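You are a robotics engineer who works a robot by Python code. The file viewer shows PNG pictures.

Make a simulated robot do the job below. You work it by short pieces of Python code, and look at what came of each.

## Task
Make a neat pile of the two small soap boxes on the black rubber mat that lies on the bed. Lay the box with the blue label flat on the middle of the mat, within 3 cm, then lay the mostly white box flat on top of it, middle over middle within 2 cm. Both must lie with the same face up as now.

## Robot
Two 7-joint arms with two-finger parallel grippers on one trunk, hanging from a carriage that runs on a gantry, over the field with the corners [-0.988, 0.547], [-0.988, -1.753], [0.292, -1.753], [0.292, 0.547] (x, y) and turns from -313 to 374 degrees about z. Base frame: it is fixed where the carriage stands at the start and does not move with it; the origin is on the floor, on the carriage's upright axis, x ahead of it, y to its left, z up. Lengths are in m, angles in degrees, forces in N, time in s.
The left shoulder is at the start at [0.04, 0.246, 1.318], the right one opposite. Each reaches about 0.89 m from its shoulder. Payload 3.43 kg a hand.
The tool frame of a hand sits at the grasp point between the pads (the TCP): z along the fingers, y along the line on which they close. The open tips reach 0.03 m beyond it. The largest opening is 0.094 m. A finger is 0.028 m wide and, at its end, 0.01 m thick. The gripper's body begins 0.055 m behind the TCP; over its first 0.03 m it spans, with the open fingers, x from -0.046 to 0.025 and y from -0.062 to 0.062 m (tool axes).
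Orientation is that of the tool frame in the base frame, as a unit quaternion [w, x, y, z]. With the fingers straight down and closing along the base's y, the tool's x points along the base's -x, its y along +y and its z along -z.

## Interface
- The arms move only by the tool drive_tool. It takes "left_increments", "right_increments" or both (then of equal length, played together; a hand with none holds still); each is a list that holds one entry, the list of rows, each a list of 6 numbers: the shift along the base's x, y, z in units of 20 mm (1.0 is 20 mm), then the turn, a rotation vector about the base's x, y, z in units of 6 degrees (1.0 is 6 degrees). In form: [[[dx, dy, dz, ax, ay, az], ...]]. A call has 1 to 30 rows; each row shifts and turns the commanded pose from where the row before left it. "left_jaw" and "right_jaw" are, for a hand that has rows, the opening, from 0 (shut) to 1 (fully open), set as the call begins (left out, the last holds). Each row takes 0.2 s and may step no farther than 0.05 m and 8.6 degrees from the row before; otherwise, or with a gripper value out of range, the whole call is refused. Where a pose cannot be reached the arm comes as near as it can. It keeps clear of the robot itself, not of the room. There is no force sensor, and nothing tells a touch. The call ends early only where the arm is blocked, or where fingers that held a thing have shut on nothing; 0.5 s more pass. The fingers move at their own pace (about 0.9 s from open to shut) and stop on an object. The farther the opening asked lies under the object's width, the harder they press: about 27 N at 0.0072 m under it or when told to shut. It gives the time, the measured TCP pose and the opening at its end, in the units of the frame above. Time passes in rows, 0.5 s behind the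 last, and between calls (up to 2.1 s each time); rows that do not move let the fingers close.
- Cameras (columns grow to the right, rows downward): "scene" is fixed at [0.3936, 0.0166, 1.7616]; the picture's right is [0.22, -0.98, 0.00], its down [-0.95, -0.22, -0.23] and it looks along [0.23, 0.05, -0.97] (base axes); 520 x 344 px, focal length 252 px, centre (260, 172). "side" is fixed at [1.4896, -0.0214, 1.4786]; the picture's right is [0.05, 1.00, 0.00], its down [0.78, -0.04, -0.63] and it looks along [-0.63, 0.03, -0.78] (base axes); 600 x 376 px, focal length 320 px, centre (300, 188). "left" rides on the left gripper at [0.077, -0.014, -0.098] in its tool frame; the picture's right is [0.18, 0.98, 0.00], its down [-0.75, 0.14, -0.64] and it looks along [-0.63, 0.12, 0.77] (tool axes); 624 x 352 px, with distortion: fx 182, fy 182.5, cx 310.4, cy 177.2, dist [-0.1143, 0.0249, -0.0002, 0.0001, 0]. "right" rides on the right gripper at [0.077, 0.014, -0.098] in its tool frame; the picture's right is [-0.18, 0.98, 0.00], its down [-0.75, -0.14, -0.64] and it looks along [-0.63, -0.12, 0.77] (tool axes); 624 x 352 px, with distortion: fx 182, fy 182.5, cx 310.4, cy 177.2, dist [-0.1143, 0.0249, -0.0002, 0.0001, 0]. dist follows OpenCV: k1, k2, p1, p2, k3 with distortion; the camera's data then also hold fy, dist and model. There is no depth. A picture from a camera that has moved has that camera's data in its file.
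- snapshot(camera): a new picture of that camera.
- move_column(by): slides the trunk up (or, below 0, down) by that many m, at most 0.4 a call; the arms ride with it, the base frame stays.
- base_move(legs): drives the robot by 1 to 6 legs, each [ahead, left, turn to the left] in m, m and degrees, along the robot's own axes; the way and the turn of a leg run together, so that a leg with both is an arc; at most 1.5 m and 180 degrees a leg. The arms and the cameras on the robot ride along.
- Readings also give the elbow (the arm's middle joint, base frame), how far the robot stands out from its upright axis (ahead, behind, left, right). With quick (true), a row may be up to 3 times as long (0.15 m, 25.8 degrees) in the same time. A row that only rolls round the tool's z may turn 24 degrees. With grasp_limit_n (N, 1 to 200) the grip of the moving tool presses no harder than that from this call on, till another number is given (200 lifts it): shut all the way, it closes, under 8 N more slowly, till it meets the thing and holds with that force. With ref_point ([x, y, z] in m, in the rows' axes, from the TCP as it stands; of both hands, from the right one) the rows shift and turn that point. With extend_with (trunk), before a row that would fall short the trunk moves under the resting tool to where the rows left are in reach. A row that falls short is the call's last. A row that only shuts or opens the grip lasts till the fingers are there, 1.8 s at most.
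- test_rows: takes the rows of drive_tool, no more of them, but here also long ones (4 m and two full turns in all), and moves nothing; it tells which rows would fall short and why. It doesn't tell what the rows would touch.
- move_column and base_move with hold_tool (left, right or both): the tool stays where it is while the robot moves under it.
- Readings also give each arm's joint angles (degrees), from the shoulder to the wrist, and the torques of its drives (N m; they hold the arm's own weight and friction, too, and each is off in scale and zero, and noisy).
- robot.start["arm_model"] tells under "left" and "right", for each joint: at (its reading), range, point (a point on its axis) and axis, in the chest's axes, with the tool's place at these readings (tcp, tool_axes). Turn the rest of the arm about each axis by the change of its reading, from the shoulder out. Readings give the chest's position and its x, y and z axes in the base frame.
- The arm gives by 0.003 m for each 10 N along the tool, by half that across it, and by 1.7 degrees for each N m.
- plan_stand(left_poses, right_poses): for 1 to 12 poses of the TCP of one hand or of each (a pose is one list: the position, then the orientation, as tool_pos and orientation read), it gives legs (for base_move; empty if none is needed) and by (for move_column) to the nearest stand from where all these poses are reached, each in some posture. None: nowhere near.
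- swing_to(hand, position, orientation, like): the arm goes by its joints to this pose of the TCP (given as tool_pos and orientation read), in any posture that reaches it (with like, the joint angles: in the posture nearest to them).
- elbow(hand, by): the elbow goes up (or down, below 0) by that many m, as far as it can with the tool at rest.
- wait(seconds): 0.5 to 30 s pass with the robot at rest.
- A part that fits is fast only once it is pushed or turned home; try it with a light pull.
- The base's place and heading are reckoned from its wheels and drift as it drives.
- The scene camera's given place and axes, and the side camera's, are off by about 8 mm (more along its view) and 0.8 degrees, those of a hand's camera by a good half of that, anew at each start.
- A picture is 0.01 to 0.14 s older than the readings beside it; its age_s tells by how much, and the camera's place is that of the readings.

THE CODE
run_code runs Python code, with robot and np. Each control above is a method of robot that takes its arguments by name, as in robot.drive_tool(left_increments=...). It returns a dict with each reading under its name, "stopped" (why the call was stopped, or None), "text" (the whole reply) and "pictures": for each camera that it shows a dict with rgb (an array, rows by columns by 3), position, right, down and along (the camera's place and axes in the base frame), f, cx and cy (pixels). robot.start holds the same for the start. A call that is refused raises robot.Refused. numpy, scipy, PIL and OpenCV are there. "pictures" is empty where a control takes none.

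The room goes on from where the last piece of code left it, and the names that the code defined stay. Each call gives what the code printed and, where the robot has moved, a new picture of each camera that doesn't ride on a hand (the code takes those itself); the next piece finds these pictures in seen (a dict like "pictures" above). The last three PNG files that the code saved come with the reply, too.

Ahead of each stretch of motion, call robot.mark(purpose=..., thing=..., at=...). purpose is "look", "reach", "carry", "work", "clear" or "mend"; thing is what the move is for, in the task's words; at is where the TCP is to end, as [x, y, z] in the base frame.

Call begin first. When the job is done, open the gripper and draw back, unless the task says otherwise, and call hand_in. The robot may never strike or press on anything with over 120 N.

Request:
begin()

```text
The code runs in /workdir/runs/start0.
time: 0.0
left_tool_pos: [0.534, 0.1531, 0.8698]
left_orientation: [0.0, 0.0, 1.0, 0.001]
left_width: 0.0941
left_joint angles: [19.5, -3.2, -10.6, 83.3, 2.3, -103.0, 8.8]
left_joint torques: [16.83, -2.22, -0.03, 6.33, -0.07, 0.24, -0.25]
left_elbow: [0.1818, 0.2207, 1.0099]
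right_tool_pos: [0.5349, -0.3279, 0.8373]
right_orientation: [0.0, 0.0, 1.0, 0.0]
right_width: 0.094
right_joint angles: [18.8, 3.2, 8.1, 79.0, 3.2, -98.1, -11.9]
right_joint torques: [18.42, 2.38, -0.91, 8.92, -0.05, -0.14, 0.21]
right_elbow: [0.1777, -0.2687, 1.0073]
trunk travel left (down, up): [-0.471, 0.31]
robot x, y, heading: [-0.0007, -0.0001, -0.2]
stands out: [0.581, 0.094, 0.307, 0.39]
chest position: [-0.0, -0.0002, 1.3177]
chest axes: [[1.0, 0.0, 0.0], [0.0, 1.0, 0.0], [0.0, 0.0, 1.0]]
at 0 s; pictures: scene, side
```

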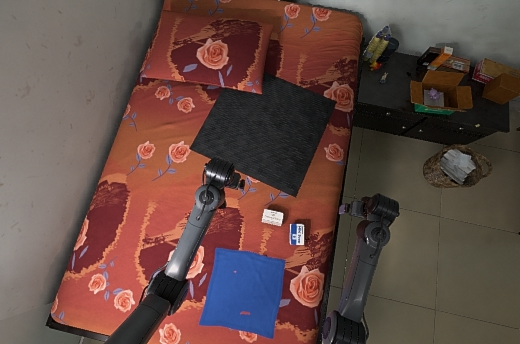

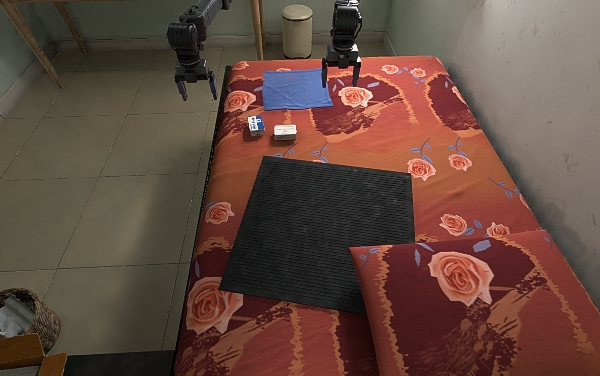

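```python
from PIL import Image
import cv2
st=robot.start
print({k:(v if k not in('pictures','text') else None) for k,v in st.items()})
P=st['pictures']
for k,p in P.items():
    print(k,{a:b for a,b in p.items() if a!='rgb'})
def crop(p,x0,y0,x1,y1,s,name):
    im=Image.fromarray(p['rgb']).crop((x0,y0,x1,y1)).resize(((x1-x0)*s,(y1-y0)*s),Image.BICUBIC); im.save(name)
crop(P['scene'],250,195,320,255,14,'a.png')
crop(P['side'],235,105,310,155,14,'b.png')
sl=robot.snapshot(camera='left'); sr=robot.snapshot(camera='right')
print(sl.keys())
L0=sl['pictures']['left'];R0=sr['pictures']['right']
Image.fromarray(np.vstack([L0['rgb'],R0['rgb']])).resize((1248,1408),Image.BICUBIC).save('c.png')
print({a:b for a,b in L0.items() if a!='rgb'})
```

```text
{'stopped': None, 'text': None, 'time': 0.0, 'left_tool_pos': [0.534, 0.1531, 0.8698], 'left_orientation': [0.0, 0.0, 1.0, 0.001], 'left_width': 0.0941, 'left_joint angles': [19.5, -3.2, -10.6, 83.3, 2.3, -103.0, 8.8], 'left_joint torques': [16.83, -2.22, -0.03, 6.33, -0.07, 0.24, -0.25], 'left_elbow': [0.1818, 0.2207, 1.0099], 'right_tool_pos': [0.5349, -0.3279, 0.8373], 'right_orientation': [0.0, 0.0, 1.0, 0.0], 'right_width': 0.094, 'right_joint angles': [18.8, 3.2, 8.1, 79.0, 3.2, -98.1, -11.9], 'right_joint torques': [18.42, 2.38, -0.91, 8.92, -0.05, -0.14, 0.21], 'right_elbow': [0.1777, -0.2687, 1.0073], 'trunk travel left (down, up)': [-0.471, 0.31], 'robot x, y, heading': [-0.0007, -0.0001, -0.2], 'stands out': [0.581, 0.094, 0.307, 0.39], 'chest position': [-0.0, -0.0002, 1.3177], 'chest axes': [[1.0, 0.0, 0.0], [0.0, 1.0, 0.0], [0.0, 0.0, 1.0]], 'pictures': None, 'arm_model': {'left': {'at': [19.45, -3.24, -10.63, 83.26, 2.31, -102.98, 8.84], 'range': [[-66.0, 170.0], [-23.0, 147.0], [-147.0, 147.0], [2.0, 144.0], [-84.0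, 84.0], [-115.0, 115.0], [-172.0, 172.0]], 'point': [[0.04, 0.1732, 0.0], [0.04, 0.2462, 0.0], [0.0738, 0.2404, -0.0957], [0.1815, 0.2213, -0.3084], [0.459, 0.1666, -0.2754], [0.5343, 0.1548, -0.2578], [0.5343, 0.1548, -0.3128]], 'axis': [[0.0, -1.0, 0.0], [0.9429, 0.0, 0.333], [-0.3325, 0.0565, 0.9414], [-0.1924, -0.9813, -0.0091], [-0.2218, 0.0345, 0.9745], [-0.1537, -0.9881, 0.0], [0.0001, 0.0, 1.0]], 'slides': [False, False, False, False, False, False, False], 'tcp': [0.5343, 0.1549, -0.4478], 'tool_axes': [[-1.0, 0.0, 0.0001], [0.0, 1.0, 0.0], [-0.0001, 0.0, -1.0]]}, 'right': {'at': [18.75, 3.22, 8.1, 79.04, 3.25, -98.06, -11.92], 'range': [[-66.0, 170.0], [-23.0, 147.0], [-147.0, 147.0], [2.0, 144.0], [-84.0, 84.0], [-115.0, 115.0], [-172.0, 172.0]], 'point': [[0.04, -0.1732, 0.0], [0.04, -0.2462, 0.0], [0.0726, -0.2519, -0.0961], [0.178, -0.2696, -0.3101], [0.4593, -0.3126, -0.3014], [0.5351, -0.3285, -0.2905], [0.5351, -0.3285, -0.3455]], 'axis': [[0.0, -1.0, 0.0], [-0.9469, 0.0, -0.3214], [0.3209, -0.0561, -0.9454], [-0.1512, -0.9885, 0.0073], [0.1373, -0.0283, -0.9901], [-0.2064, -0.9785, -0.0006], [0.0002, 0.0006, -1.0]], 'slides': [False, False, False, False, False, False, False], 'tcp': [0.5351, -0.3284, -0.4805], 'tool_axes': [[-1.0, -0.0001, -0.0002], [-0.0001, 1.0, 0.0006], [0.0002, 0.0006, -1.0]]}}}
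scene {'position': array([0.3936, 0.0166, 1.7616]), 'right': array([ 0.2219, -0.9751,  0.    ]), 'down': array([-0.9479, -0.2157, -0.2346]), 'along': array([ 0.2287,  0.052 , -0.9721]), 'f': 251.6, 'cx': 260.0, 'cy': 172.0, 'age_s': 0.074}
right {'position': array([ 0.4585, -0.3143,  0.9356]), 'right': array([ 0.1845,  0.9828, -0.0011]), 'down': array([ 0.7529, -0.1407,  0.6429]), 'along': array([ 0.6318, -0.1195, -0.7659]), 'f': 182.0, 'cx': 310.4, 'cy': 177.2, 'fy': 182.5, 'dist': array([-1.143e-01,  2.490e-02, -2.000e-04,  1.000e-04,  0.000e+00]), 'model': 'radial', 'age_s': 0.021}
left {'position': array([0.4593, 0.1398, 0.9674]), 'right': array([-1.829e-01,  9.831e-01,  7.000e-04]), 'down': array([0.7536, 0.1397, 0.6423]), 'along': array([ 0.6314,  0.118 , -0.7664]), 'f': 182.0, 'cx': 310.4, 'cy': 177.2, 'fy': 182.5, 'dist': array([-1.143e-01,  2.490e-02, -2.000e-04,  1.000e-04,  0.000e+00]), 'model': 'radial', 'age_s': 0.024}
side {'position': array([ 1.4896, -0.0214,  1.4786]), 'right': array([0.0451, 0.999 , 0.    ]), 'down': array([ 0.7789, -0.0352, -0.6261]), 'along': array([-0.6255,  0.0283, -0.7797]), 'f': 320.5, 'cx': 300.0, 'cy': 188.0, 'age_s': 0.067}
dict_keys(['stopped', 'text', 'taken', 'pictures'])
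{'position': array([0.4593, 0.1398, 0.9674]), 'right': array([-1.829e-01,  9.831e-01,  7.000e-04]), 'down': array([0.7536, 0.1397, 0.6423]), 'along': array([ 0.6314,  0.118 , -0.7664]), 'f': 182.0, 'cx': 310.4, 'cy': 177.2, 'fy': 182.5, 'dist': array([-1.143e-01,  2.490e-02, -2.000e-04,  1.000e-04,  0.000e+00]), 'model': 'radial', 'age_s': 0.024}
at 0 s; pictures: a.png, b.png, c.png
```

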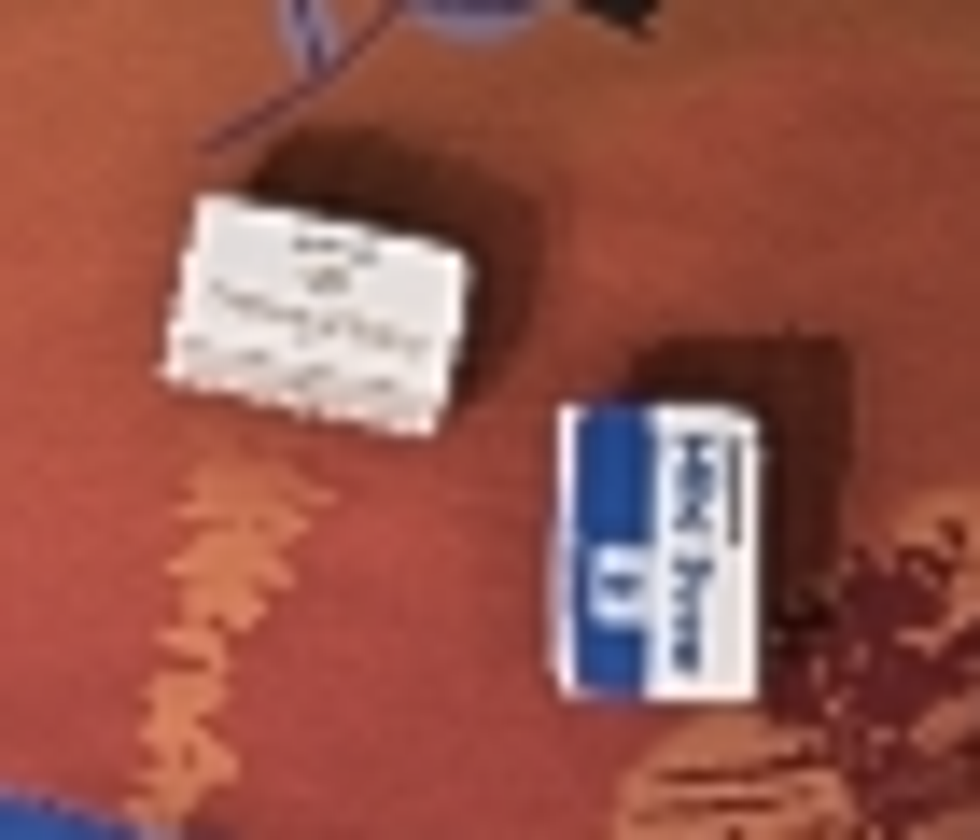

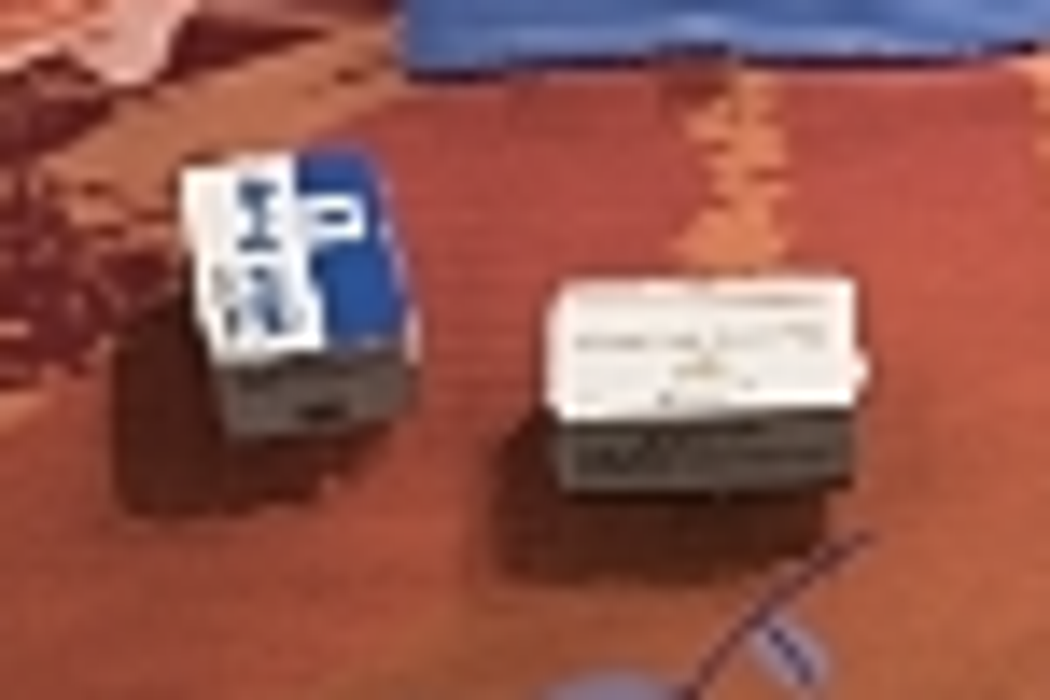

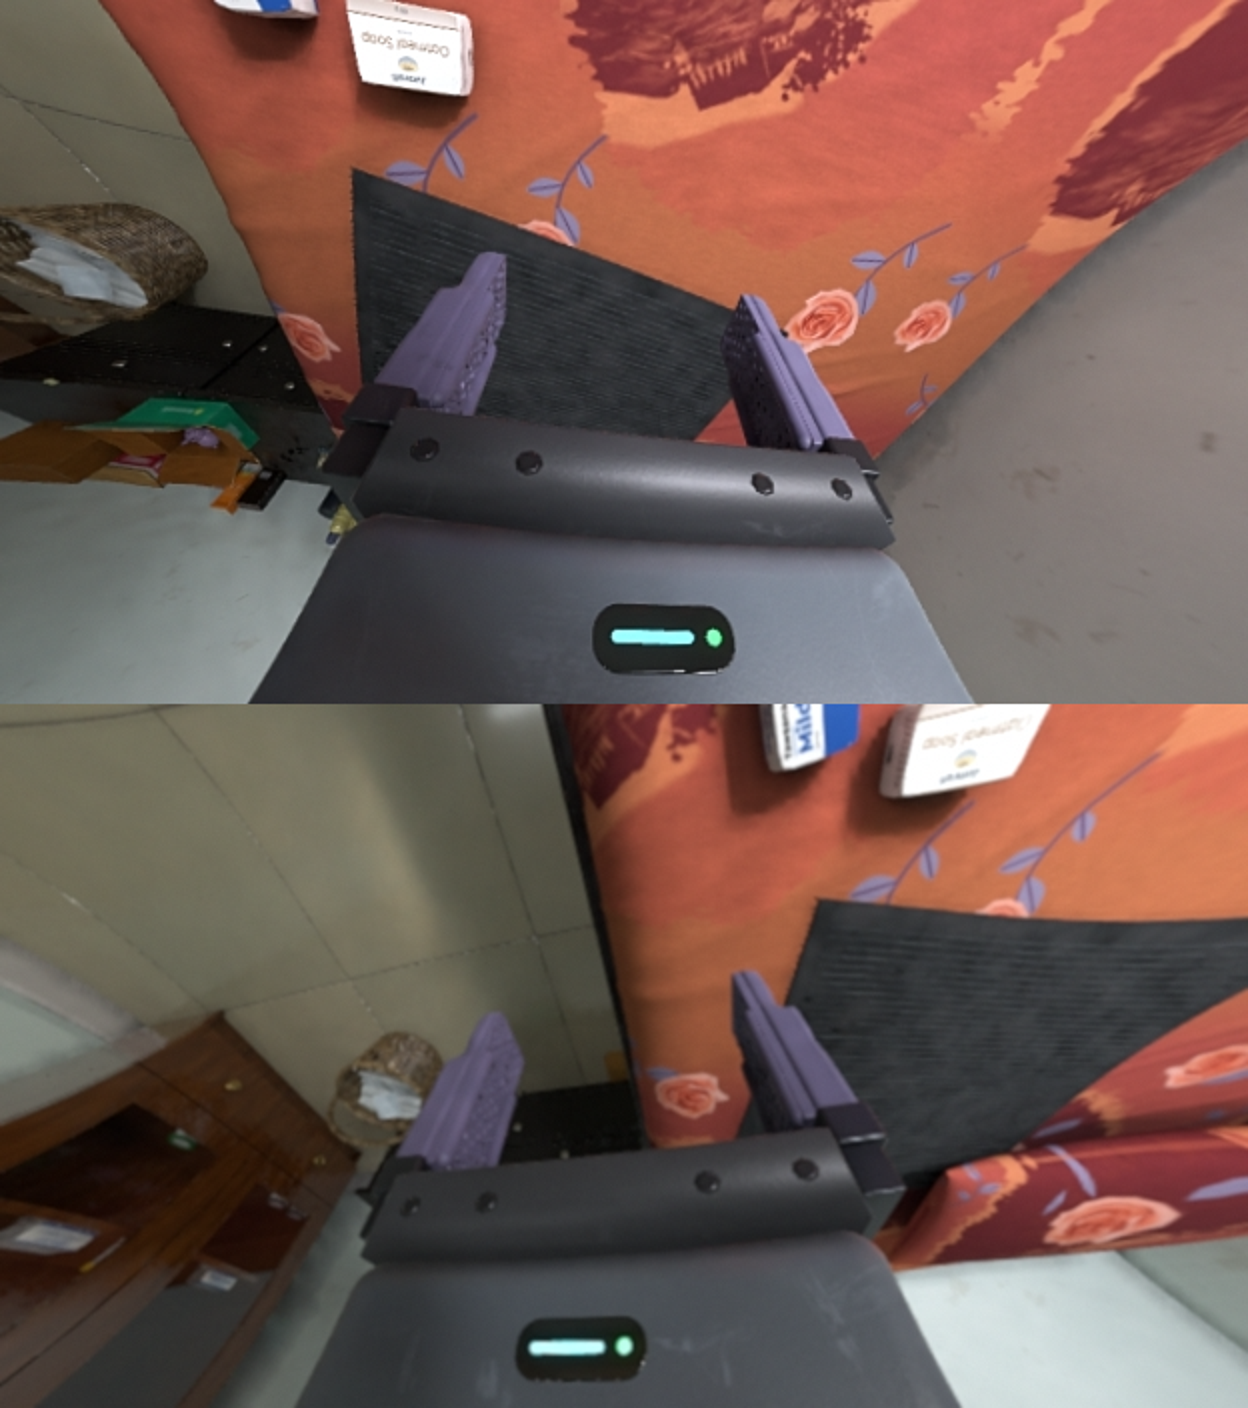

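```python
def ray(p,u,v):
    if 'dist' in p:
        K=np.array([[p['f'],0,p['cx']],[0,p['fy'],p['cy']],[0,0,1]])
        x,y=cv2.undistortPointsIter(np.array([[[u,v]]],float),K,np.array(p['dist']),None,None,(cv2.TERM_CRITERIA_COUNT|cv2.TERM_CRITERIA_EPS,100,1e-9))[0,0]
    else:
        x=(u-p['cx'])/p['f'];y=(v-p['cy'])/p['f']
    d=p['along']+x*p['right']+y*p['down']
    return np.array(p['position']),d/np.linalg.norm(d)
def proj(p,X):
    d=np.array(X)-p['position'];z=d@p['along'];x=d@p['right']/z;y=d@p['down']/z
    if 'dist' in p:
        k1,k2,p1,p2,k3=p['dist'];r2=x*x+y*y;f=1+k1*r2+k2*r2*r2+k3*r2**3
        x,y=x*f+2*p1*x*y+p2*(r2+2*x*x),y*f+p1*(r2+2*y*y)+2*p2*x*y
        return np.array([p['cx']+p['f']*x,p['cy']+p['fy']*y])
    return np.array([p['cx']+p['f']*x,p['cy']+p['f']*y])
def tri(obs):
    A=np.zeros((3,3));b=np.zeros(3)
    for p,u,v in obs:
        o,d=ray(p,u,v);M=np.eye(3)-np.outer(d,d);A+=M;b+=M@o
    X=np.linalg.solve(A,b)
    return X,[np.round(proj(p,X)-[u,v],1) for p,u,v in obs]
def onz(p,u,v,z):
    o,d=ray(p,u,v);return o+d*(z-o[2])/d[2]
crop(P['scene'],180,60,350,210,7,'a.png')
crop(P['side'],205,135,435,330,6,'b.png')
Image.fromarray(np.vstack([L0['rgb'][0:150,90:390],R0['rgb'][0:150,324:624]])).resize((1200,1200),Image.BICUBIC).save('c.png')
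```

```text
at 0 s; pictures: a.png, b.png, c.png
```

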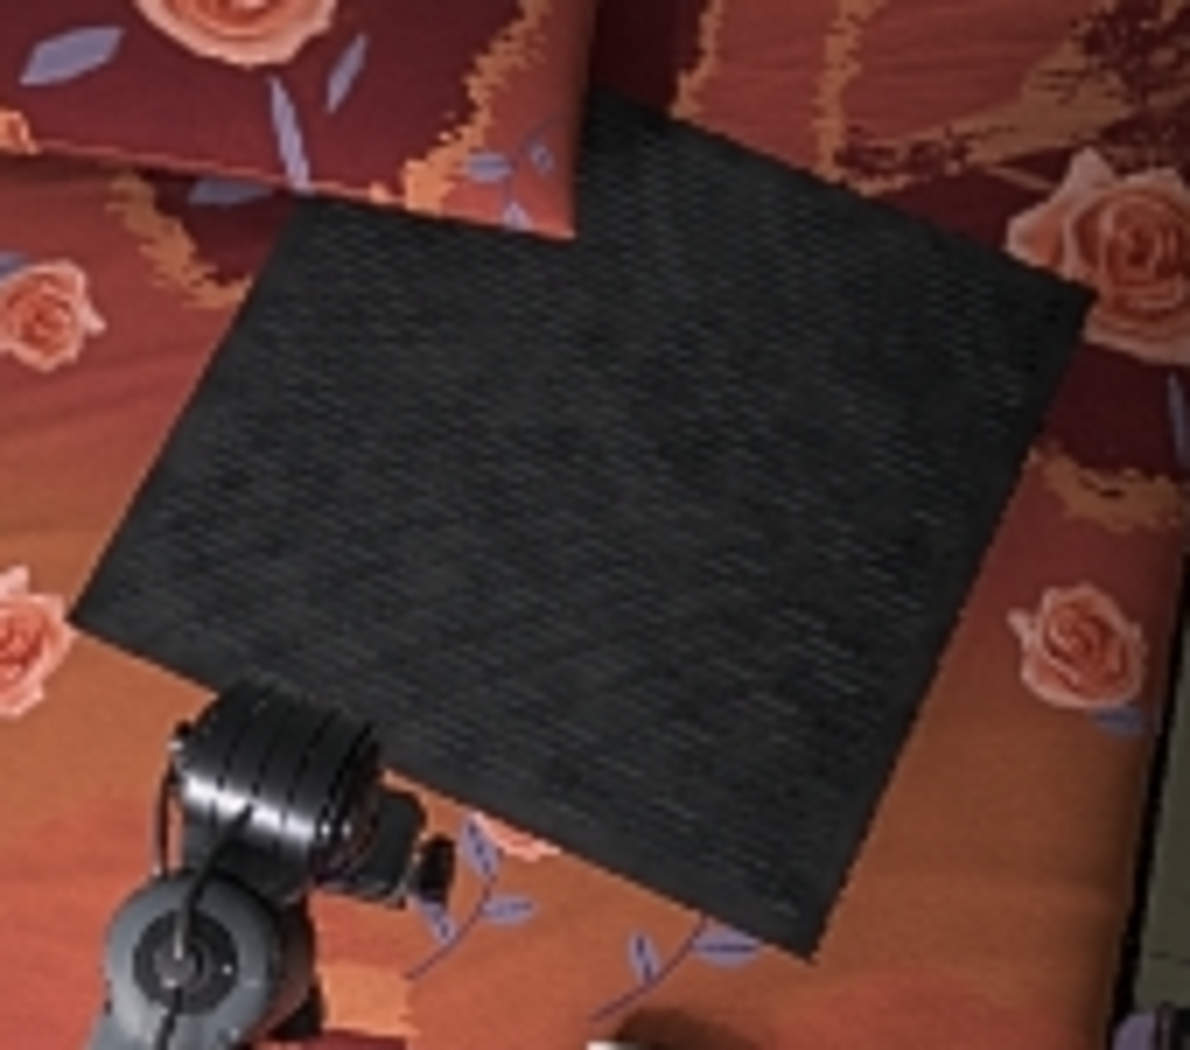

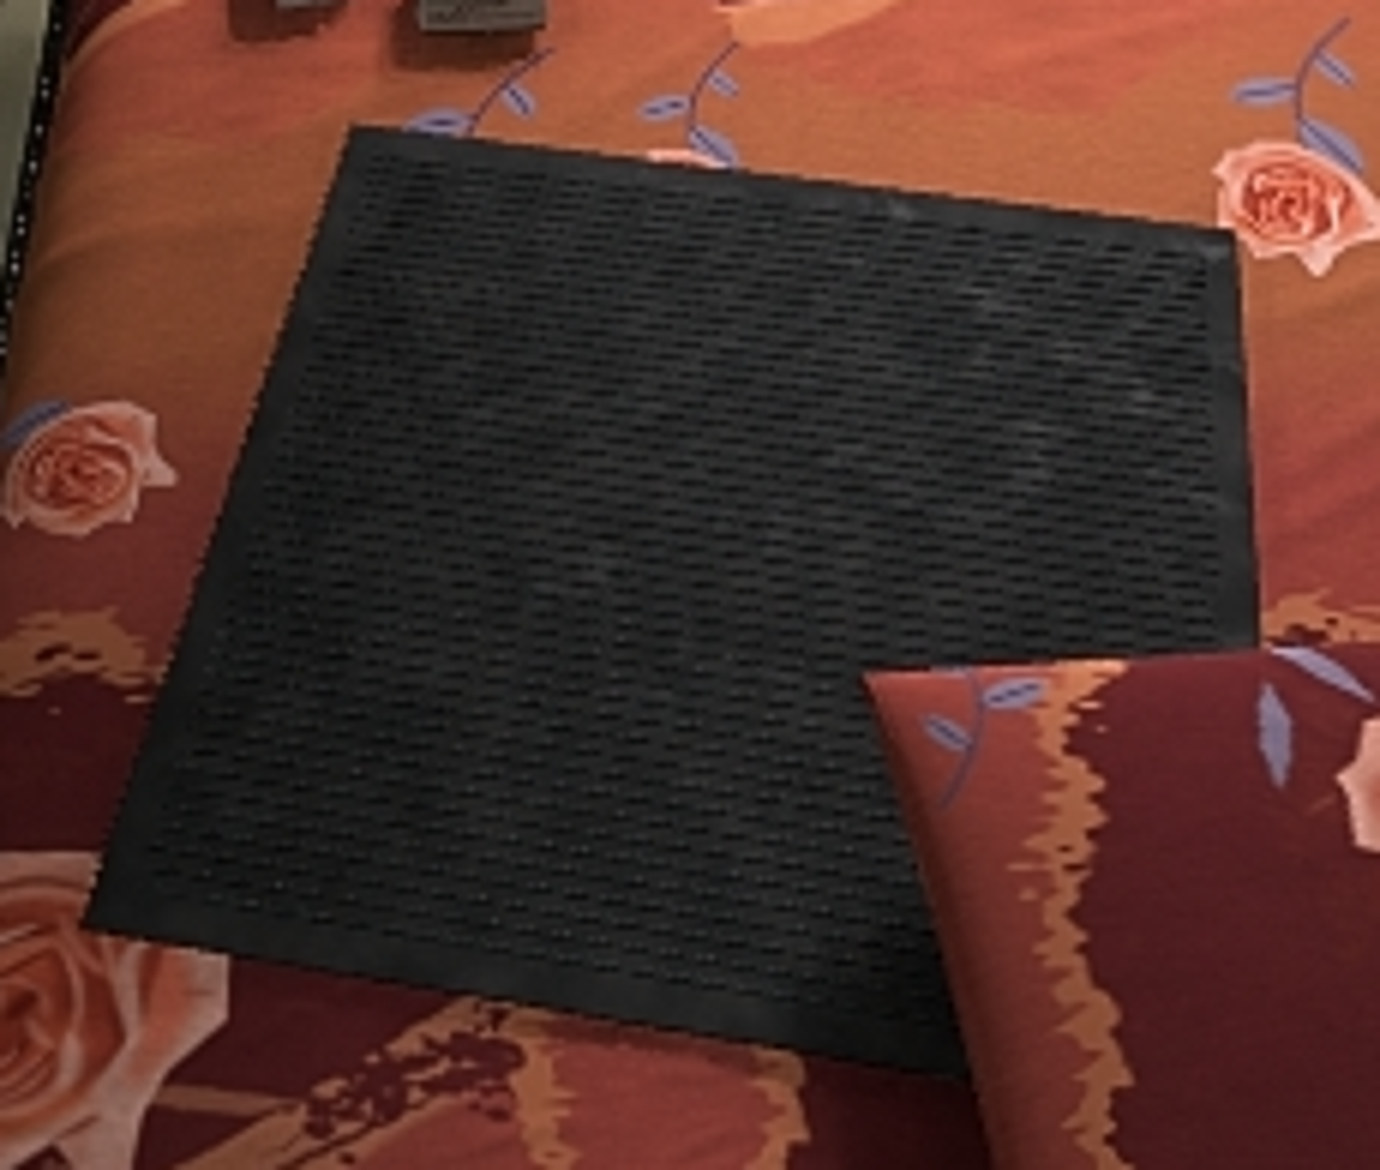

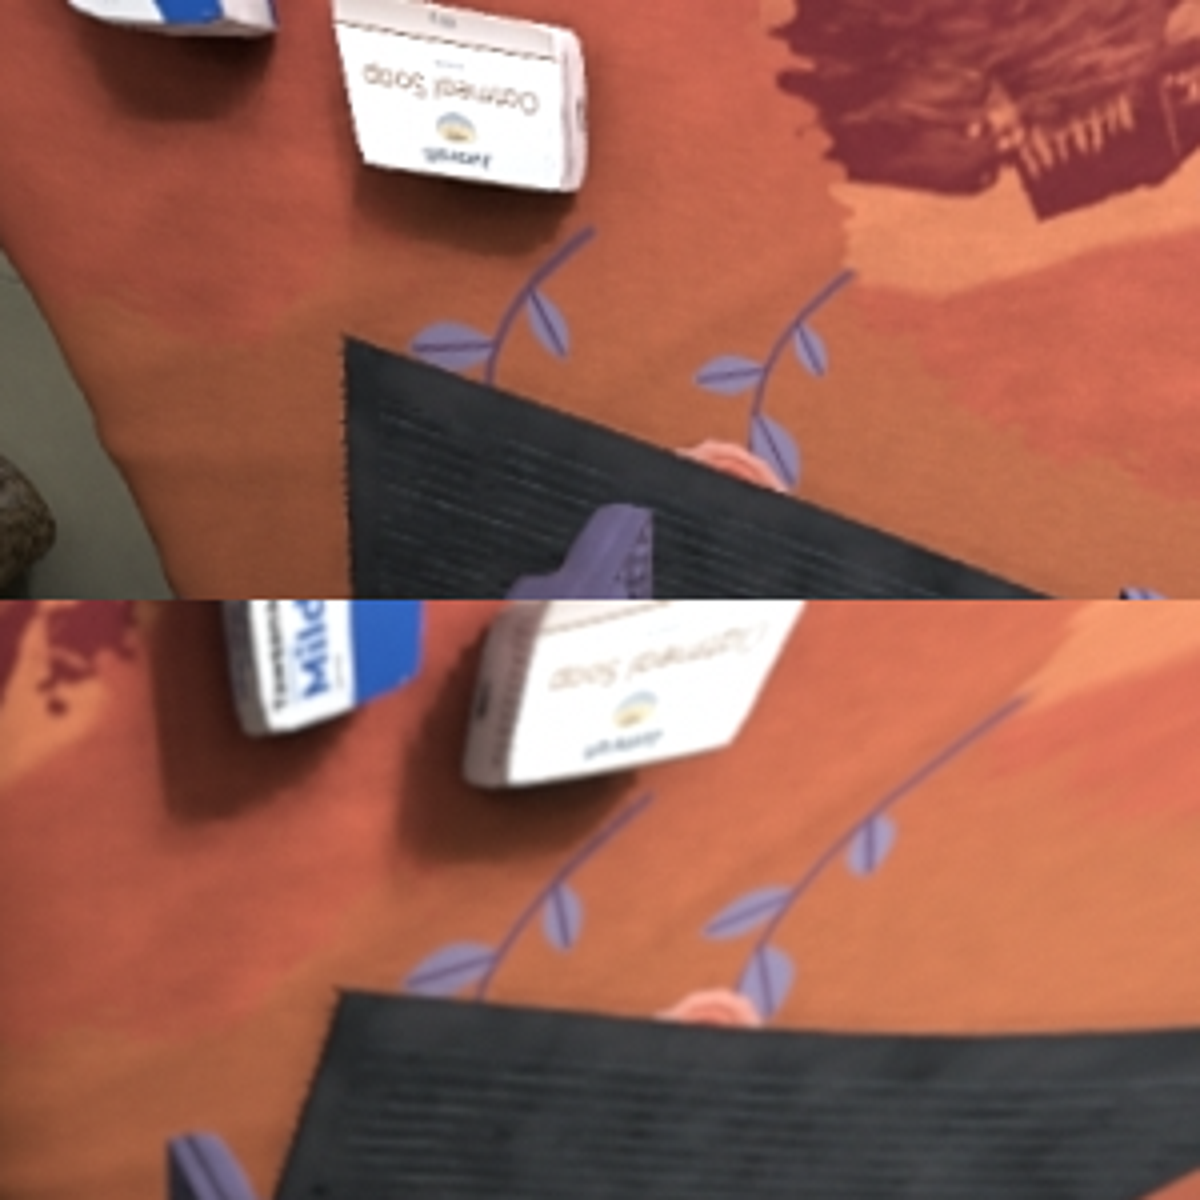

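```python
from scipy.optimize import least_squares
from scipy.spatial.transform import Rotation as Rot
S=lambda x,y:('scene',180+x/7,60+y/7)
D=lambda x,y:('side',205+x/6,135+y/6)
S2=lambda x,y:('scene',250+x/14,195+y/14)
D2=lambda x,y:('side',235+x/14,105+y/14)
Lp=lambda x,y:('L0',90+x/4-.5,y/4-.5)
Rp=lambda x,y:('R0',324+x/4-.5,(y-600)/4-.5)
cams={'scene':P['scene'],'side':P['side'],'L0':L0,'R0':R0}
pts={
'A':[S(815,963),D(350,125),Lp(343,335),Rp(338,990)],
'B':[S(68,622),D(1238,230)],
'C':[S(1100,293),D(82,928)],
's1':[S(592,1020),D(552,48),Lp(594,230),Rp(654,795)],
's2':[S(408,978),D(740,42),Lp(855,272),Rp(1028,697)],
'j1':[S(648,985),D(503,85),Lp(532,288),Rp(557,883)],
'j2':[S(448,942),D(710,68),Lp(797,324),Rp(877,812)],
'l2':[S(535,908),D(638,112),Lp(695,380),Rp(705,937)],
'logo':[S2(327,280),D2(700,368),Lp(456,128),Rp(635,710)],
'pil':[S(573,238),D(865,675)],
'rose':[S(1082,648),D(78,472)],
'wFR':[S2(470,250),D2(560,420),Lp(365,162),Rp(508,783)],
'wFL':[S2(200,193),D2(853,407),Lp(560,190),Rp(730,744)],
'wNL':[S2(163,380),D2(853,278),Lp(553,27)],
'wNR':[S2(435,438),D2(560,283)],
'bFR':[S2(760,405),D2(215,365),Rp(268,733)],
'bFL':[S2(565,403),D2(410,335),Rp(418,678)],
'bNR':[S2(760,700),D2(180,168)],
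'bNL':[S2(565,698),D2(372,148)],
'bFm':[S2(652,405),D2(323,347),Rp(355,706)],
'bNm':[S2(645,700),D2(293,155)],
}
def adj(p,x):
    R=Rot.from_rotvec(x[3:]).as_matrix();q=dict(p)
    q['position']=p['position']+x[:3]
    for k in('right','down','along'):q[k]=R@p[k]
    return q
names=list(pts);cn=list(cams)
X0=np.array([tri([(cams[c],u,v) for c,u,v in pts[n]])[0] for n in names])
for n in names: print(n,*tri([(cams[c],u,v) for c,u,v in pts[n]]))
def res(x):
    r=[];cc={}
    for i,c in enumerate(cn):
        e=x[6*i:6*i+6];cc[c]=adj(cams[c],e);s=1 if c in('scene','side') else .55
        r+=list(e[:3]/(.006*s))+list(e[3:]/np.radians(.55*s))
    X=x[6*len(cn):].reshape(-1,3)
    for n,Xi in zip(names,X):
        for c,u,v in pts[n]: r+=list((proj(cc[c],Xi)-[u,v])/.5)
    return np.array(r)
sol=least_squares(res,np.r_[np.zeros(6*len(cn)),X0.ravel()],loss='soft_l1')
np.set_printoptions(precision=4,suppress=True)
CC={c:adj(cams[c],sol.x[6*i:6*i+6]) for i,c in enumerate(cn)}
for i,c in enumerate(cn):print(c,sol.x[6*i:6*i+3],np.degrees(sol.x[6*i+3:6*i+6]))
XX=dict(zip(names,sol.x[6*len(cn):].reshape(-1,3)))
for n in names: print(n,XX[n],[np.round(proj(CC[c],XX[n])-[u,v],1) for c,u,v in pts[n]])
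print('mid',(XX['B']+XX['C'])/2, np.linalg.norm(XX['B']-XX['A']),np.linalg.norm(XX['C']-XX['A']),(XX['B']-XX['A'])@(XX['C']-XX['A']))
```

```text
A [ 0.58981144 -0.12816354  0.56355044] [array([2.2, 0.9]), array([-0.4,  0.9]), array([2.3, 2. ]), array([ 5.3, -2.6])]
B [0.7097983  0.44035525 0.57275003] [array([1.2, 0.6]), array([ 1.8, -0.3])]
C [ 1.12940919 -0.234032    0.57397402] [array([1.2, 0.1]), array([2.1, 0. ])]
s1 [0.5204246  0.01141906 0.56095552] [array([2.4, 0.5]), array([0.4, 1. ]), array([2.4, 1.4]), array([ 6.7, -4. ])]
s2 [0.51957138 0.14131988 0.55965241] [array([2.1, 0.6]), array([0.3, 1.1]), array([2.3, 1.6]), array([13.7, -7.6])]
j1 [ 0.55252082 -0.02214734  0.55922135] [array([2.7, 0.5]), array([0.6, 0.9]), array([2.4, 1.4]), array([ 5.4, -3.2])]
j2 [0.54817475 0.11747762 0.56192915] [array([2.6, 1. ]), array([0.3, 1.4]), array([3. , 1.4]), array([10.3, -4.1])]
l2 [0.58695404 0.06538683 0.56223367] [array([2.6, 0.5]), array([0.2, 1.2]), array([2.4, 1.9]), array([ 6.9, -4.1])]
logo [ 0.48402618 -0.03662343  0.59431738] [array([2.4, 0.6]), array([0.3, 1. ]), array([2.9, 1.8]), array([ 8.2, -5.3])]
pil [1.04603884 0.14911107 0.64043192] [array([1.3, 0.5]), array([ 2.3, -0.2])]
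rose [ 0.85649747 -0.26771921  0.56305685] [array([1.5, 0.1]), array([2.2, 0.1])]
wFR [ 0.50271696 -0.07966141  0.5931267 ] [array([2.1, 0.8]), array([-0.2,  0.9]), array([3.3, 2.2]), array([ 6.6, -3.4])]
wFL [0.50215406 0.00819502 0.59319303] [array([2.7, 0.7]), array([0.4, 1.1]), array([3.3, 2. ]), array([ 9.7, -5.5])]
wNL [0.4422317  0.01134057 0.60022894] [array([1.9, 0.1]), array([ 0.6, -0.7]), array([4.2, 0.9])]
wNR [ 0.44224258 -0.07439964  0.59780586] [array([0.9, 0.2]), array([1., 0.])]
bFR [ 0.47447526 -0.18041531  0.59078397] [array([1.8, 0.9]), array([0.1, 1.4]), array([ 6.2, -2.2])]
bFL [ 0.46236971 -0.12082686  0.58799579] [array([2.3, 0.7]), array([0.7, 1.7]), array([ 7.2, -4. ])]
bNR [ 0.38554003 -0.19092031  0.59927727] [array([0.9, 0.2]), array([0.9, 0.1])]
bNL [ 0.37227798 -0.13215814  0.59431684] [array([1.1, 0.3]), array([1.2, 0.1])]
bFm [ 0.46829491 -0.14699631  0.59071684] [array([2.1, 0.5]), array([0.5, 1.4]), array([ 6.2, -3.5])]
bNm [ 0.37738413 -0.15642468  0.5965184 ] [array([1. , 0.2]), array([1.1, 0.1])]
scene [-0.0001 -0.0035 -0.0024] [-0.6734 -0.0013 -0.2505]
side [ 0.0038 -0.0017  0.0011] [-0.2897 -0.1079  0.0126]
L0 [ 0.0012 -0.0005  0.0006] [-0.0883 -0.1033  0.1383]
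R0 [-0.0026  0.0023 -0.0003] [0.1294 0.1183 0.1288]
A [ 0.5898 -0.1348  0.5628] [array([-0.2,  0.2]), array([-0.4,  0.1]), array([0. , 0.2]), array([ 0.1, -0.1])]
B [0.7129 0.4286 0.5659] [array([-0.1, -0. ]), array([-0.1,  0. ])]
C [ 1.1314 -0.2487  0.5676] [array([-0.3, -0. ]), array([-0.1, -0. ])]
s1 [0.5209 0.0053 0.561 ] [array([-0. , -0.2]), array([0.4, 0. ]), array([-0.1, -0.1]), array([-0.,  0.])]
s2 [0.5194 0.135  0.5604] [array([-0.4,  0.1]), array([ 0.3, -0.2]), array([-0.2, -0. ]), array([-0.,  0.])]
j1 [ 0.5529 -0.0283  0.5594] [array([ 0.3, -0.2]), array([ 0.7, -0.1]), array([-0., -0.]), array([-0.1, -0.1])]
j2 [0.5477 0.1102 0.5618] [array([0.3, 0.6]), array([-0. ,  0.2]), array([ 0.2, -0.5]), array([0.1, 0.7])]
l2 [0.5874 0.0586 0.5614] [array([ 0.3, -0.2]), array([0. , 0.3]), array([-0.1,  0.4]), array([ 0.1, -0.9])]
logo [ 0.4844 -0.043   0.5942] [array([ 0. , -0.2]), array([0.2, 0.1]), array([-0.1,  0.1]), array([-0. , -0.1])]
pil [1.0487 0.1371 0.6346] [array([-0.1, -0. ]), array([-0.1,  0. ])]
rose [ 0.8568 -0.2829  0.5578] [array([0.3, 0. ]), array([0.2, 0. ])]
wFR [ 0.5025 -0.0864  0.5932] [array([-0.2,  0.2]), array([-0.3, -0.1]), array([ 0.1, -0. ]), array([0. , 0.1])]
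wFL [0.5024 0.001  0.593 ] [array([0.5, 0.1]), array([0.2, 0.1]), array([0. , 0.1]), array([ 0. , -0.1])]
wNL [0.4437 0.0012 0.5934] [array([ 0.4, -0.6]), array([-0.3, -0.2]), array([ 0.2, -0.1])]
wNR [ 0.4419 -0.0865  0.5928] [array([-0.3, -0. ]), array([-0.2, -0. ])]
bFR [ 0.4726 -0.1876  0.5924] [array([-0.4,  0.5]), array([-0.1, -0.1]), array([-0. ,  0.1])]
bFL [ 0.4621 -0.1294  0.5908] [array([0.5, 0.1]), array([0.2, 0.2]), array([ 0.1, -0. ])]
bNR [ 0.3843 -0.2035  0.5946] [array([-0.3, -0. ]), array([-0.3, -0. ])]
bNL [ 0.3715 -0.1445  0.5895] [array([-0.1, -0. ]), array([-0.1, -0. ])]
bFm [ 0.4678 -0.1546  0.5938] [array([ 0.1, -0. ]), array([ 0.2, -0.1]), array([-0.1,  0. ])]
bNm [ 0.3764 -0.1689  0.5918] [array([-0.2, -0. ]), array([-0.1, -0. ])]
mid [0.9222 0.0899 0.5667] 0.5766353032015641 0.5534519021543601 0.0024751787652673935
at 0 s; pictures: none, as the robot has not moved
```

```python
def Rdown(yaw,pitch=0):
    return Rot.from_euler('z',yaw,degrees=True)*Rot.from_euler('y',-pitch,degrees=True)*Rot.from_quat([0,1,0,0])
def q_of(R):
    x,y,z,w=R.as_quat();return [w,x,y,z]
def R_of(q): return Rot.from_quat([q[1],q[2],q[3],q[0]])
def pose(p,yaw): return [float(a) for a in list(p)+q_of(Rdown(yaw))]
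blue=np.mean([XX[k] for k in('bFR','bFL','bNR','bNL')],0);white=np.mean([XX[k] for k in('wFR','wFL','wNR','wNL')],0)
mid=(XX['B']+XX['C'])/2
print(blue,white,mid)
def ps(**k):
    try:
        r=robot.plan_stand(**k);print(r['text'] if isinstance(r,dict) else r)
    except Exception as e: print('ERR',e)
ps(right_poses=[pose([*blue[:2],.597],10)],left_poses=[pose([*white[:2],.597],-90)])
ps(right_poses=[pose([*mid[:2],.60],-12),pose([*mid[:2],.70],-12)],left_poses=[pose([*mid[:2],.63],-12),pose([*mid[:2],.72],-12)])
ps(right_poses=[pose([*mid[:2],.60],-12),pose([*mid[:2],.70],-12),pose([*blue[:2],.597],10)],left_poses=[pose([*mid[:2],.63],-12),pose([*mid[:2],.72],-12),pose([*white[:2],.597],-90)])
AM=st['arm_model']
def fk(h,q):
    m=AM[h];R=np.eye(3);t=np.zeros(3);pp=[]
    for i in range(7):
        a=np.array(m['axis'][i]);p=np.array(m['point'][i]);pp.append(R@p+t)
        Ri=Rot.from_rotvec(a/np.linalg.norm(a)*np.radians(q[i]-m['at'][i])).as_matrix()
        t=R@(p-Ri@p)+t;R=R@Ri
    return R@np.array(m['tcp'])+t,R@np.array(m['tool_axes']).T,pp
def ik(h,p,Rt,chest):
    m=AM[h];lo,hi=np.array(m['range']).T;q0=np.array(m['at'])
    def f(q):
        x,R,_=fk(h,q);return np.r_[(x+chest-p)*1000,np.degrees(Rot.from_matrix(R@Rt.as_matrix().T).as_rotvec())*5,(q-q0)*.01]
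    s=least_squares(f,q0,bounds=(lo,hi));return np.round(s.x),round(np.linalg.norm(s.fun[:6]),1),np.round(fk(h,s.x)[2][3]+chest,3)
for cz in(1.318,1.2,1.1,1.05,1.0):
    print(cz)
    print(' blue',*ik('right',[*blue[:2],.597],Rdown(10),np.array([0,0,cz])))
    print(' blue up',*ik('right',[*blue[:2],.72],Rdown(10),np.array([0,0,cz])))
    print(' white',*ik('left',[*white[:2],.597],Rdown(-90),np.array([0,0,cz])))
    print(' Rplace',*ik('right',[*mid[:2],.60],Rdown(-12),np.array([.285,.09,cz])))
    print(' Lplace',*ik('left',[*mid[:2],.63],Rdown(-12),np.array([.285,.09,cz])))
```

```text
[ 0.4226 -0.1663  0.5918] [ 0.4726 -0.0427  0.5931] [0.9222 0.0899 0.5667]
legs: []
by: -0.4
legs: [[0.2885, 0.075, 0.0]]
by: -0.4
legs: None
by: None
1.318
 blue [ 10.  -5.  -7.  50.   8. -61.  -8.] 0.0 [ 0.127 -0.212  0.991]
 blue up [  1.  -1. -12.  83.   7. -84.  -5.] 0.0 [ 0.074 -0.234  0.98 ]
 white [ 34. -20. -28.  10.   0. -46. -56.] 36.9 [0.236 0.115 1.073]
 Rplace [ 42. -15. -16.  10.   0. -45.  34.] 119.0 [ 0.563 -0.058  1.096]
 Lplace [ 44. -16. -16.  10.   0. -48.  10.] 101.4 [0.57  0.235 1.104]
1.2
 blue [  1.  -1. -12.  82.   7. -83.  -5.] 0.0 [ 0.075 -0.233  0.862]
 blue up [   0.    1.  -13.  103.    4. -103.   -1.] 0.0 [ 0.072 -0.244  0.861]
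 white [ 27. -11. -34.  46. -22. -73. -33.] 0.0 [0.21  0.163 0.917]
 Rplace [ 49. -17. -14.  10.   0. -57.  34.] 54.8 [ 0.588 -0.048  1.014]
 Lplace [ 52. -18. -14.  10.   0. -60.  10.] 40.7 [0.595 0.225 1.025]
1.1
 blue [ -0.   1. -13.  99.   5. -99.  -1.] 0.0 [ 0.07  -0.244  0.761]
 blue up [   3.   -1.  -12.  114.    0. -115.    2.] 14.4 [ 0.088 -0.236  0.763]
 white [ 21. -12. -26.  68. -31. -93. -31.] 0.0 [0.183 0.161 0.804]
 Rplace [ 57. -19. -12.  10.   0. -68.  34.] 11.8 [ 0.608 -0.039  0.952]
 Lplace [ 59. -20. -11.  10.   0. -72.  10.] 1.0 [0.613 0.217 0.964]
1.05
 blue [   1.    1.  -13.  106.    3. -107.   -0.] 0.0 [ 0.077 -0.244  0.712]
 blue up [   3.   -1.  -12.  119.    0. -115.    2.] 46.6 [ 0.088 -0.236  0.713]
 white [  19.  -15.  -22.   76.  -31. -101.  -33.] 0.0 [0.175 0.146 0.754]
 Rplace [ 53. -20. -12.  24.  11. -80.  24.] 0.0 [ 0.597 -0.035  0.885]
 Lplace [ 50. -18. -14.  36.   1. -88.   9.] 0.0 [0.589 0.226 0.866]
1.0
 blue [   3.    0.  -13.  112.    2. -115.    1.] 0.0 [ 0.09  -0.241  0.664]
 blue up [   3.   -1.  -12.  124.    0. -115.    2.] 78.3 [ 0.091 -0.236  0.664]
 white [  19.  -18.  -21.   82.  -29. -109.  -37.] 0.0 [0.173 0.13  0.709]
 Rplace [ 50. -19. -16.  38.  16. -91.  20.] 0.0 [ 0.587 -0.038  0.817]
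 Lplace [ 49. -17. -15.  45.   1. -96.   9.] 0.0 [0.587 0.228 0.812]
at 0 s; pictures: scene, side
```

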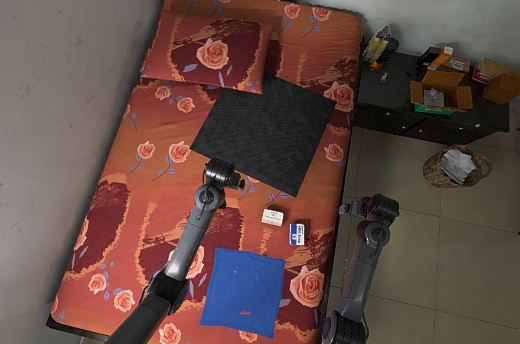

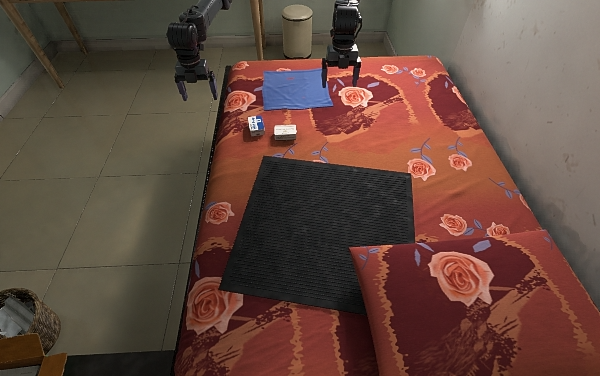

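```python
cz=1.17
print(ik('right',[.58,-.10,.79],Rdown(-12),np.array([0,0,cz])))
print(ik('right',[.58,-.25,.79],Rdown(-12),np.array([0,0,cz])))
print(ik('left',[.60,.18,.82],Rdown(-12),np.array([0,0,cz])))
print(ik('left',[*white[:2],.69],Rdown(-90),np.array([0,0,cz])))
print(ik('right',[*blue[:2],.69],Rdown(10),np.array([0,0,cz])))
print(ik('right',[*mid[:2],.60],Rdown(-12),np.array([.285,.11,1.03])))
print(ik('left',[*mid[:2],.63],Rdown(-12),np.array([.285,.11,1.03])))
print(ik('left',[*mid[:2],.73],Rdown(-12),np.array([.285,.11,1.03])))
from scipy.interpolate import PchipInterpolator
cur=dict(st)
def path(h,wps,n=None,v=.03,w=7.):
    """smooth rows from the present pose through waypoints [(pos,R)]"""
    p0=np.array(cur[h+'_tool_pos']);R0_=R_of(cur[h+'_orientation'])
    Y=np.array([np.r_[p0,0,0,0]]+[np.r_[p,(R*R0_.inv()).as_rotvec()] for p,R in wps])
    d=np.diff(Y,axis=0);c=np.maximum(np.maximum(np.linalg.norm(d[:,:3],axis=1)/v,np.degrees(np.linalg.norm(d[:,3:],axis=1))/w),1e-3)
    s=np.r_[0,np.cumsum(c)];f=PchipInterpolator(s/s[-1],Y)
    if n is None:n=int(np.ceil(s[-1]))+2
    sp=np.ones(n)
    if n>=4: sp[0]=sp[-1]=.35;sp[1]=sp[-2]=.75
    t=np.r_[0,np.cumsum(sp)]/sp.sum();Z=f(t);rows=[]
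    for a,b in zip(Z[:-1],Z[1:]):
        rv=(Rot.from_rotvec(b[3:])*Rot.from_rotvec(a[3:]).inv()).as_rotvec()
        rows.append([float(x) for x in np.r_[(b[:3]-a[:3])/.02,np.degrees(rv)/6]])
    return rows
def upd(r):
    cur.update({k:v for k,v in r.items() if k!='pictures'});print(r['text']);return r
def snap(c): return robot.snapshot(camera=c)['pictures'][c]
```

```text
(array([  32.,   -6.,  -18.,   75.,   14., -108.,   17.]), np.float64(0.0), array([ 0.243, -0.2  ,  0.901]))
(array([  29.,    2.,   -3.,   81.,   10., -110.,    5.]), np.float64(0.0), array([ 0.23 , -0.255,  0.888]))
(array([  34.,   -4.,   -4.,   77.,   -3., -111.,   -3.]), np.float64(0.0), array([0.254, 0.218, 0.907]))
(array([ 20., -14., -24.,  72., -31., -97., -32.]), np.float64(0.0), array([0.179, 0.154, 0.873]))
(array([   0.,    1.,  -13.,  103.,    4., -103.,   -1.]), np.float64(0.0), array([ 0.072, -0.244,  0.831]))
(array([ 48., -18., -14.,  36.,  15., -87.,  19.]), np.float64(0.0), array([ 0.585, -0.027,  0.84 ]))
(array([ 52., -19., -15.,  35.,   1., -89.,  11.]), np.float64(0.0), array([0.592, 0.236, 0.857]))
(array([  53.,  -20.,  -15.,   49.,    2., -104.,   11.]), np.float64(0.0), array([0.595, 0.235, 0.862]))
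at 0 s; pictures: none, as the robot has not moved
```

```python
robot.mark(purpose='reach',thing='box with the blue label',at=[float(blue[0]),float(blue[1]),.598])
r=upd(robot.move_column(by=-.15))
rows=path('right',[([blue[0],blue[1],.660],Rdown(10))])
t=robot.test_rows(right_increments=[rows]);print(t['text'])
if r['stopped'] is None:
    r=upd(robot.drive_tool(right_increments=[rows],right_jaw=1))
R1=snap('right');L1=snap('left')
Image.fromarray(R1['rgb']).resize((1248,704),Image.BICUBIC).save('a.png')
```

```text
time: 2.4
left_tool_pos: [0.5353, 0.154, 0.7202]
left_orientation: [0.0, 0.0, 1.0, 0.001]
left_width: 0.0941
left_joint angles: [19.5, -3.2, -10.7, 83.3, 2.6, -103.0, 8.6]
left_joint torques: [16.2, -2.07, -0.35, 6.23, -0.1, 0.38, -0.3]
left_elbow: [0.1819, 0.2202, 0.8607]
right_tool_pos: [0.5348, -0.328, 0.6884]
right_orientation: [0.0, 0.0, 1.0, 0.0]
right_width: 0.094
right_joint angles: [18.7, 3.2, 8.1, 79.2, 3.3, -98.1, -12.0]
right_joint torques: [18.77, 2.21, -0.45, 8.71, 0.0, 0.09, 0.12]
right_elbow: [0.1794, -0.2687, 0.8571]
trunk travel left (down, up): [-0.321, 0.46]
robot x, y, heading: [-0.0007, -0.0001, -0.2]
stands out: [0.581, 0.094, 0.307, 0.391]
chest position: [-0.0, -0.0008, 1.1669]
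chest axes: [[1.0, 0.0, 0.0002], [0.0, 1.0, 0.0], [-0.0002, 0.0, 1.0]]
every row is in reach
time: 4.7
left_tool_pos: [0.5338, 0.1554, 0.7201]
left_orientation: [0.0, 0.0, 1.0, 0.001]
left_width: 0.0941
left_joint angles: [19.5, -3.2, -10.7, 83.3, 2.6, -103.0, 8.6]
left_joint torques: [16.51, -2.24, -0.13, 6.38, -0.09, 0.26, -0.33]
left_elbow: [0.1819, 0.2202, 0.8607]
right_tool_pos: [0.4211, -0.1667, 0.6591]
right_orientation: [0.0, -0.088, 0.996, -0.001]
right_width: 0.094
right_joint angles: [-0.6, 0.8, -13.3, 98.9, 4.7, -98.2, -1.4]
right_joint torques: [11.15, -2.22, -0.56, 9.48, -0.19, -0.22, 0.05]
right_elbow: [0.0649, -0.2452, 0.8247]
right joints allow a turn about the tool's z of: [220.0, -180.0]
trunk travel left (down, up): [-0.321, 0.46]
robot x, y, heading: [-0.0007, -0.0001, -0.2]
stands out: [0.58, 0.094, 0.307, 0.306]
chest position: [-0.0001, -0.0008, 1.1668]
chest axes: [[1.0, 0.0, 0.0001], [0.0, 1.0, 0.0], [-0.0001, 0.0, 1.0]]
at 5 s; pictures: scene, side, a.png
```

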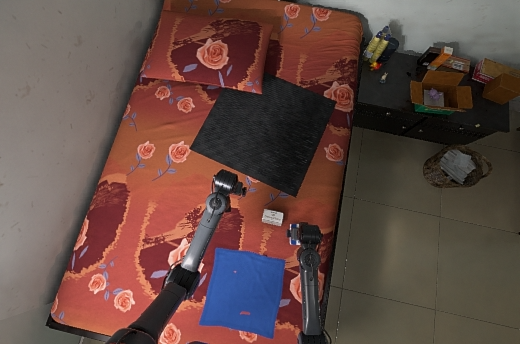

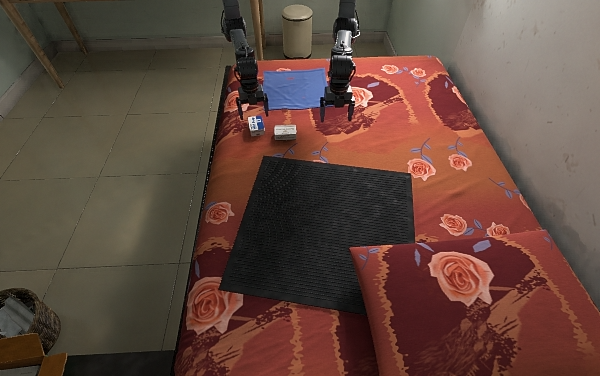

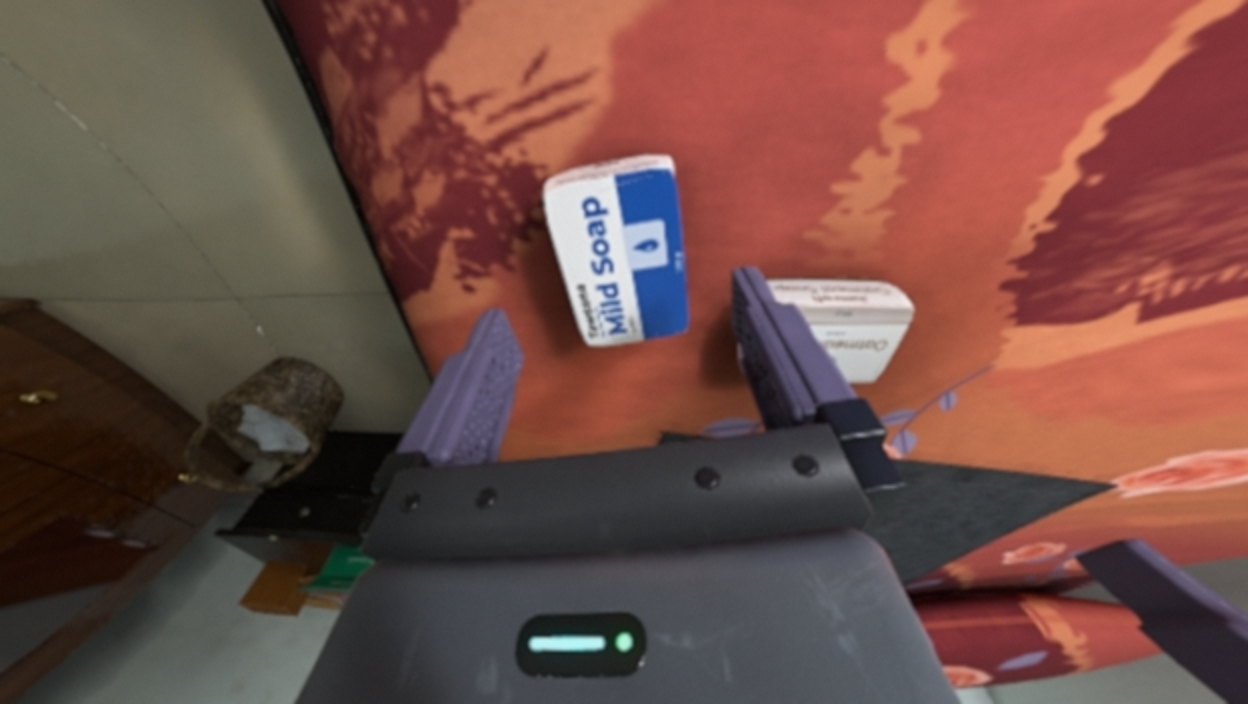

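```python
def camR(p): return np.array([p['right'],p['down'],p['along']]).T
def handcorr(p,h):
    a,b=(R0,CC['R0']) if h=='right' else (L0,CC['L0'])
    dR=camR(a).T@camR(b);dt=camR(a).T@(b['position']-a['position'])
    q=dict(p);M=camR(p)@dR;q['position']=p['position']+camR(p)@dt
    q['right'],q['down'],q['along']=M.T;return q
def overlay(p,polys,box,s,name):
    x0,y0,x1,y1=box;im=np.array(Image.fromarray(p['rgb']).crop(box).resize(((x1-x0)*s,(y1-y0)*s),Image.BICUBIC))
    o=.5 if 'dist' in p else 0
    for poly in polys:
        for X in poly:
            u=(proj(p,X)+o-[x0,y0])*s;cv2.circle(im,(int(u[0]),int(u[1])),4,(0,255,0),-1)
    Image.fromarray(im).save(name)
R1c=handcorr(R1,'right')
top=[XX[k] for k in('bFR','bFL','bNR','bNL')]
overlay(R1c,[top,[[*t[:2],.56] for t in top[2:]]],(255,60,365,190),8,'a.png')
for n,(u,v) in dict(A=(662,432),B=(1117,486),s1=(992,367)).items(): print(n,(proj(R1c,XX[n])+.5)*2,(proj(R1,XX[n])+.5)*2,(u,v))
```

```text
A [657.3317 434.4023] [660.7369 431.0294] (662, 432)
B [1112.1776  488.0298] [1119.1195  486.1379] (1117, 486)
s1 [843.9229 371.9784] [848.7545 367.8599] (992, 367)
at 5 s; pictures: a.png
```

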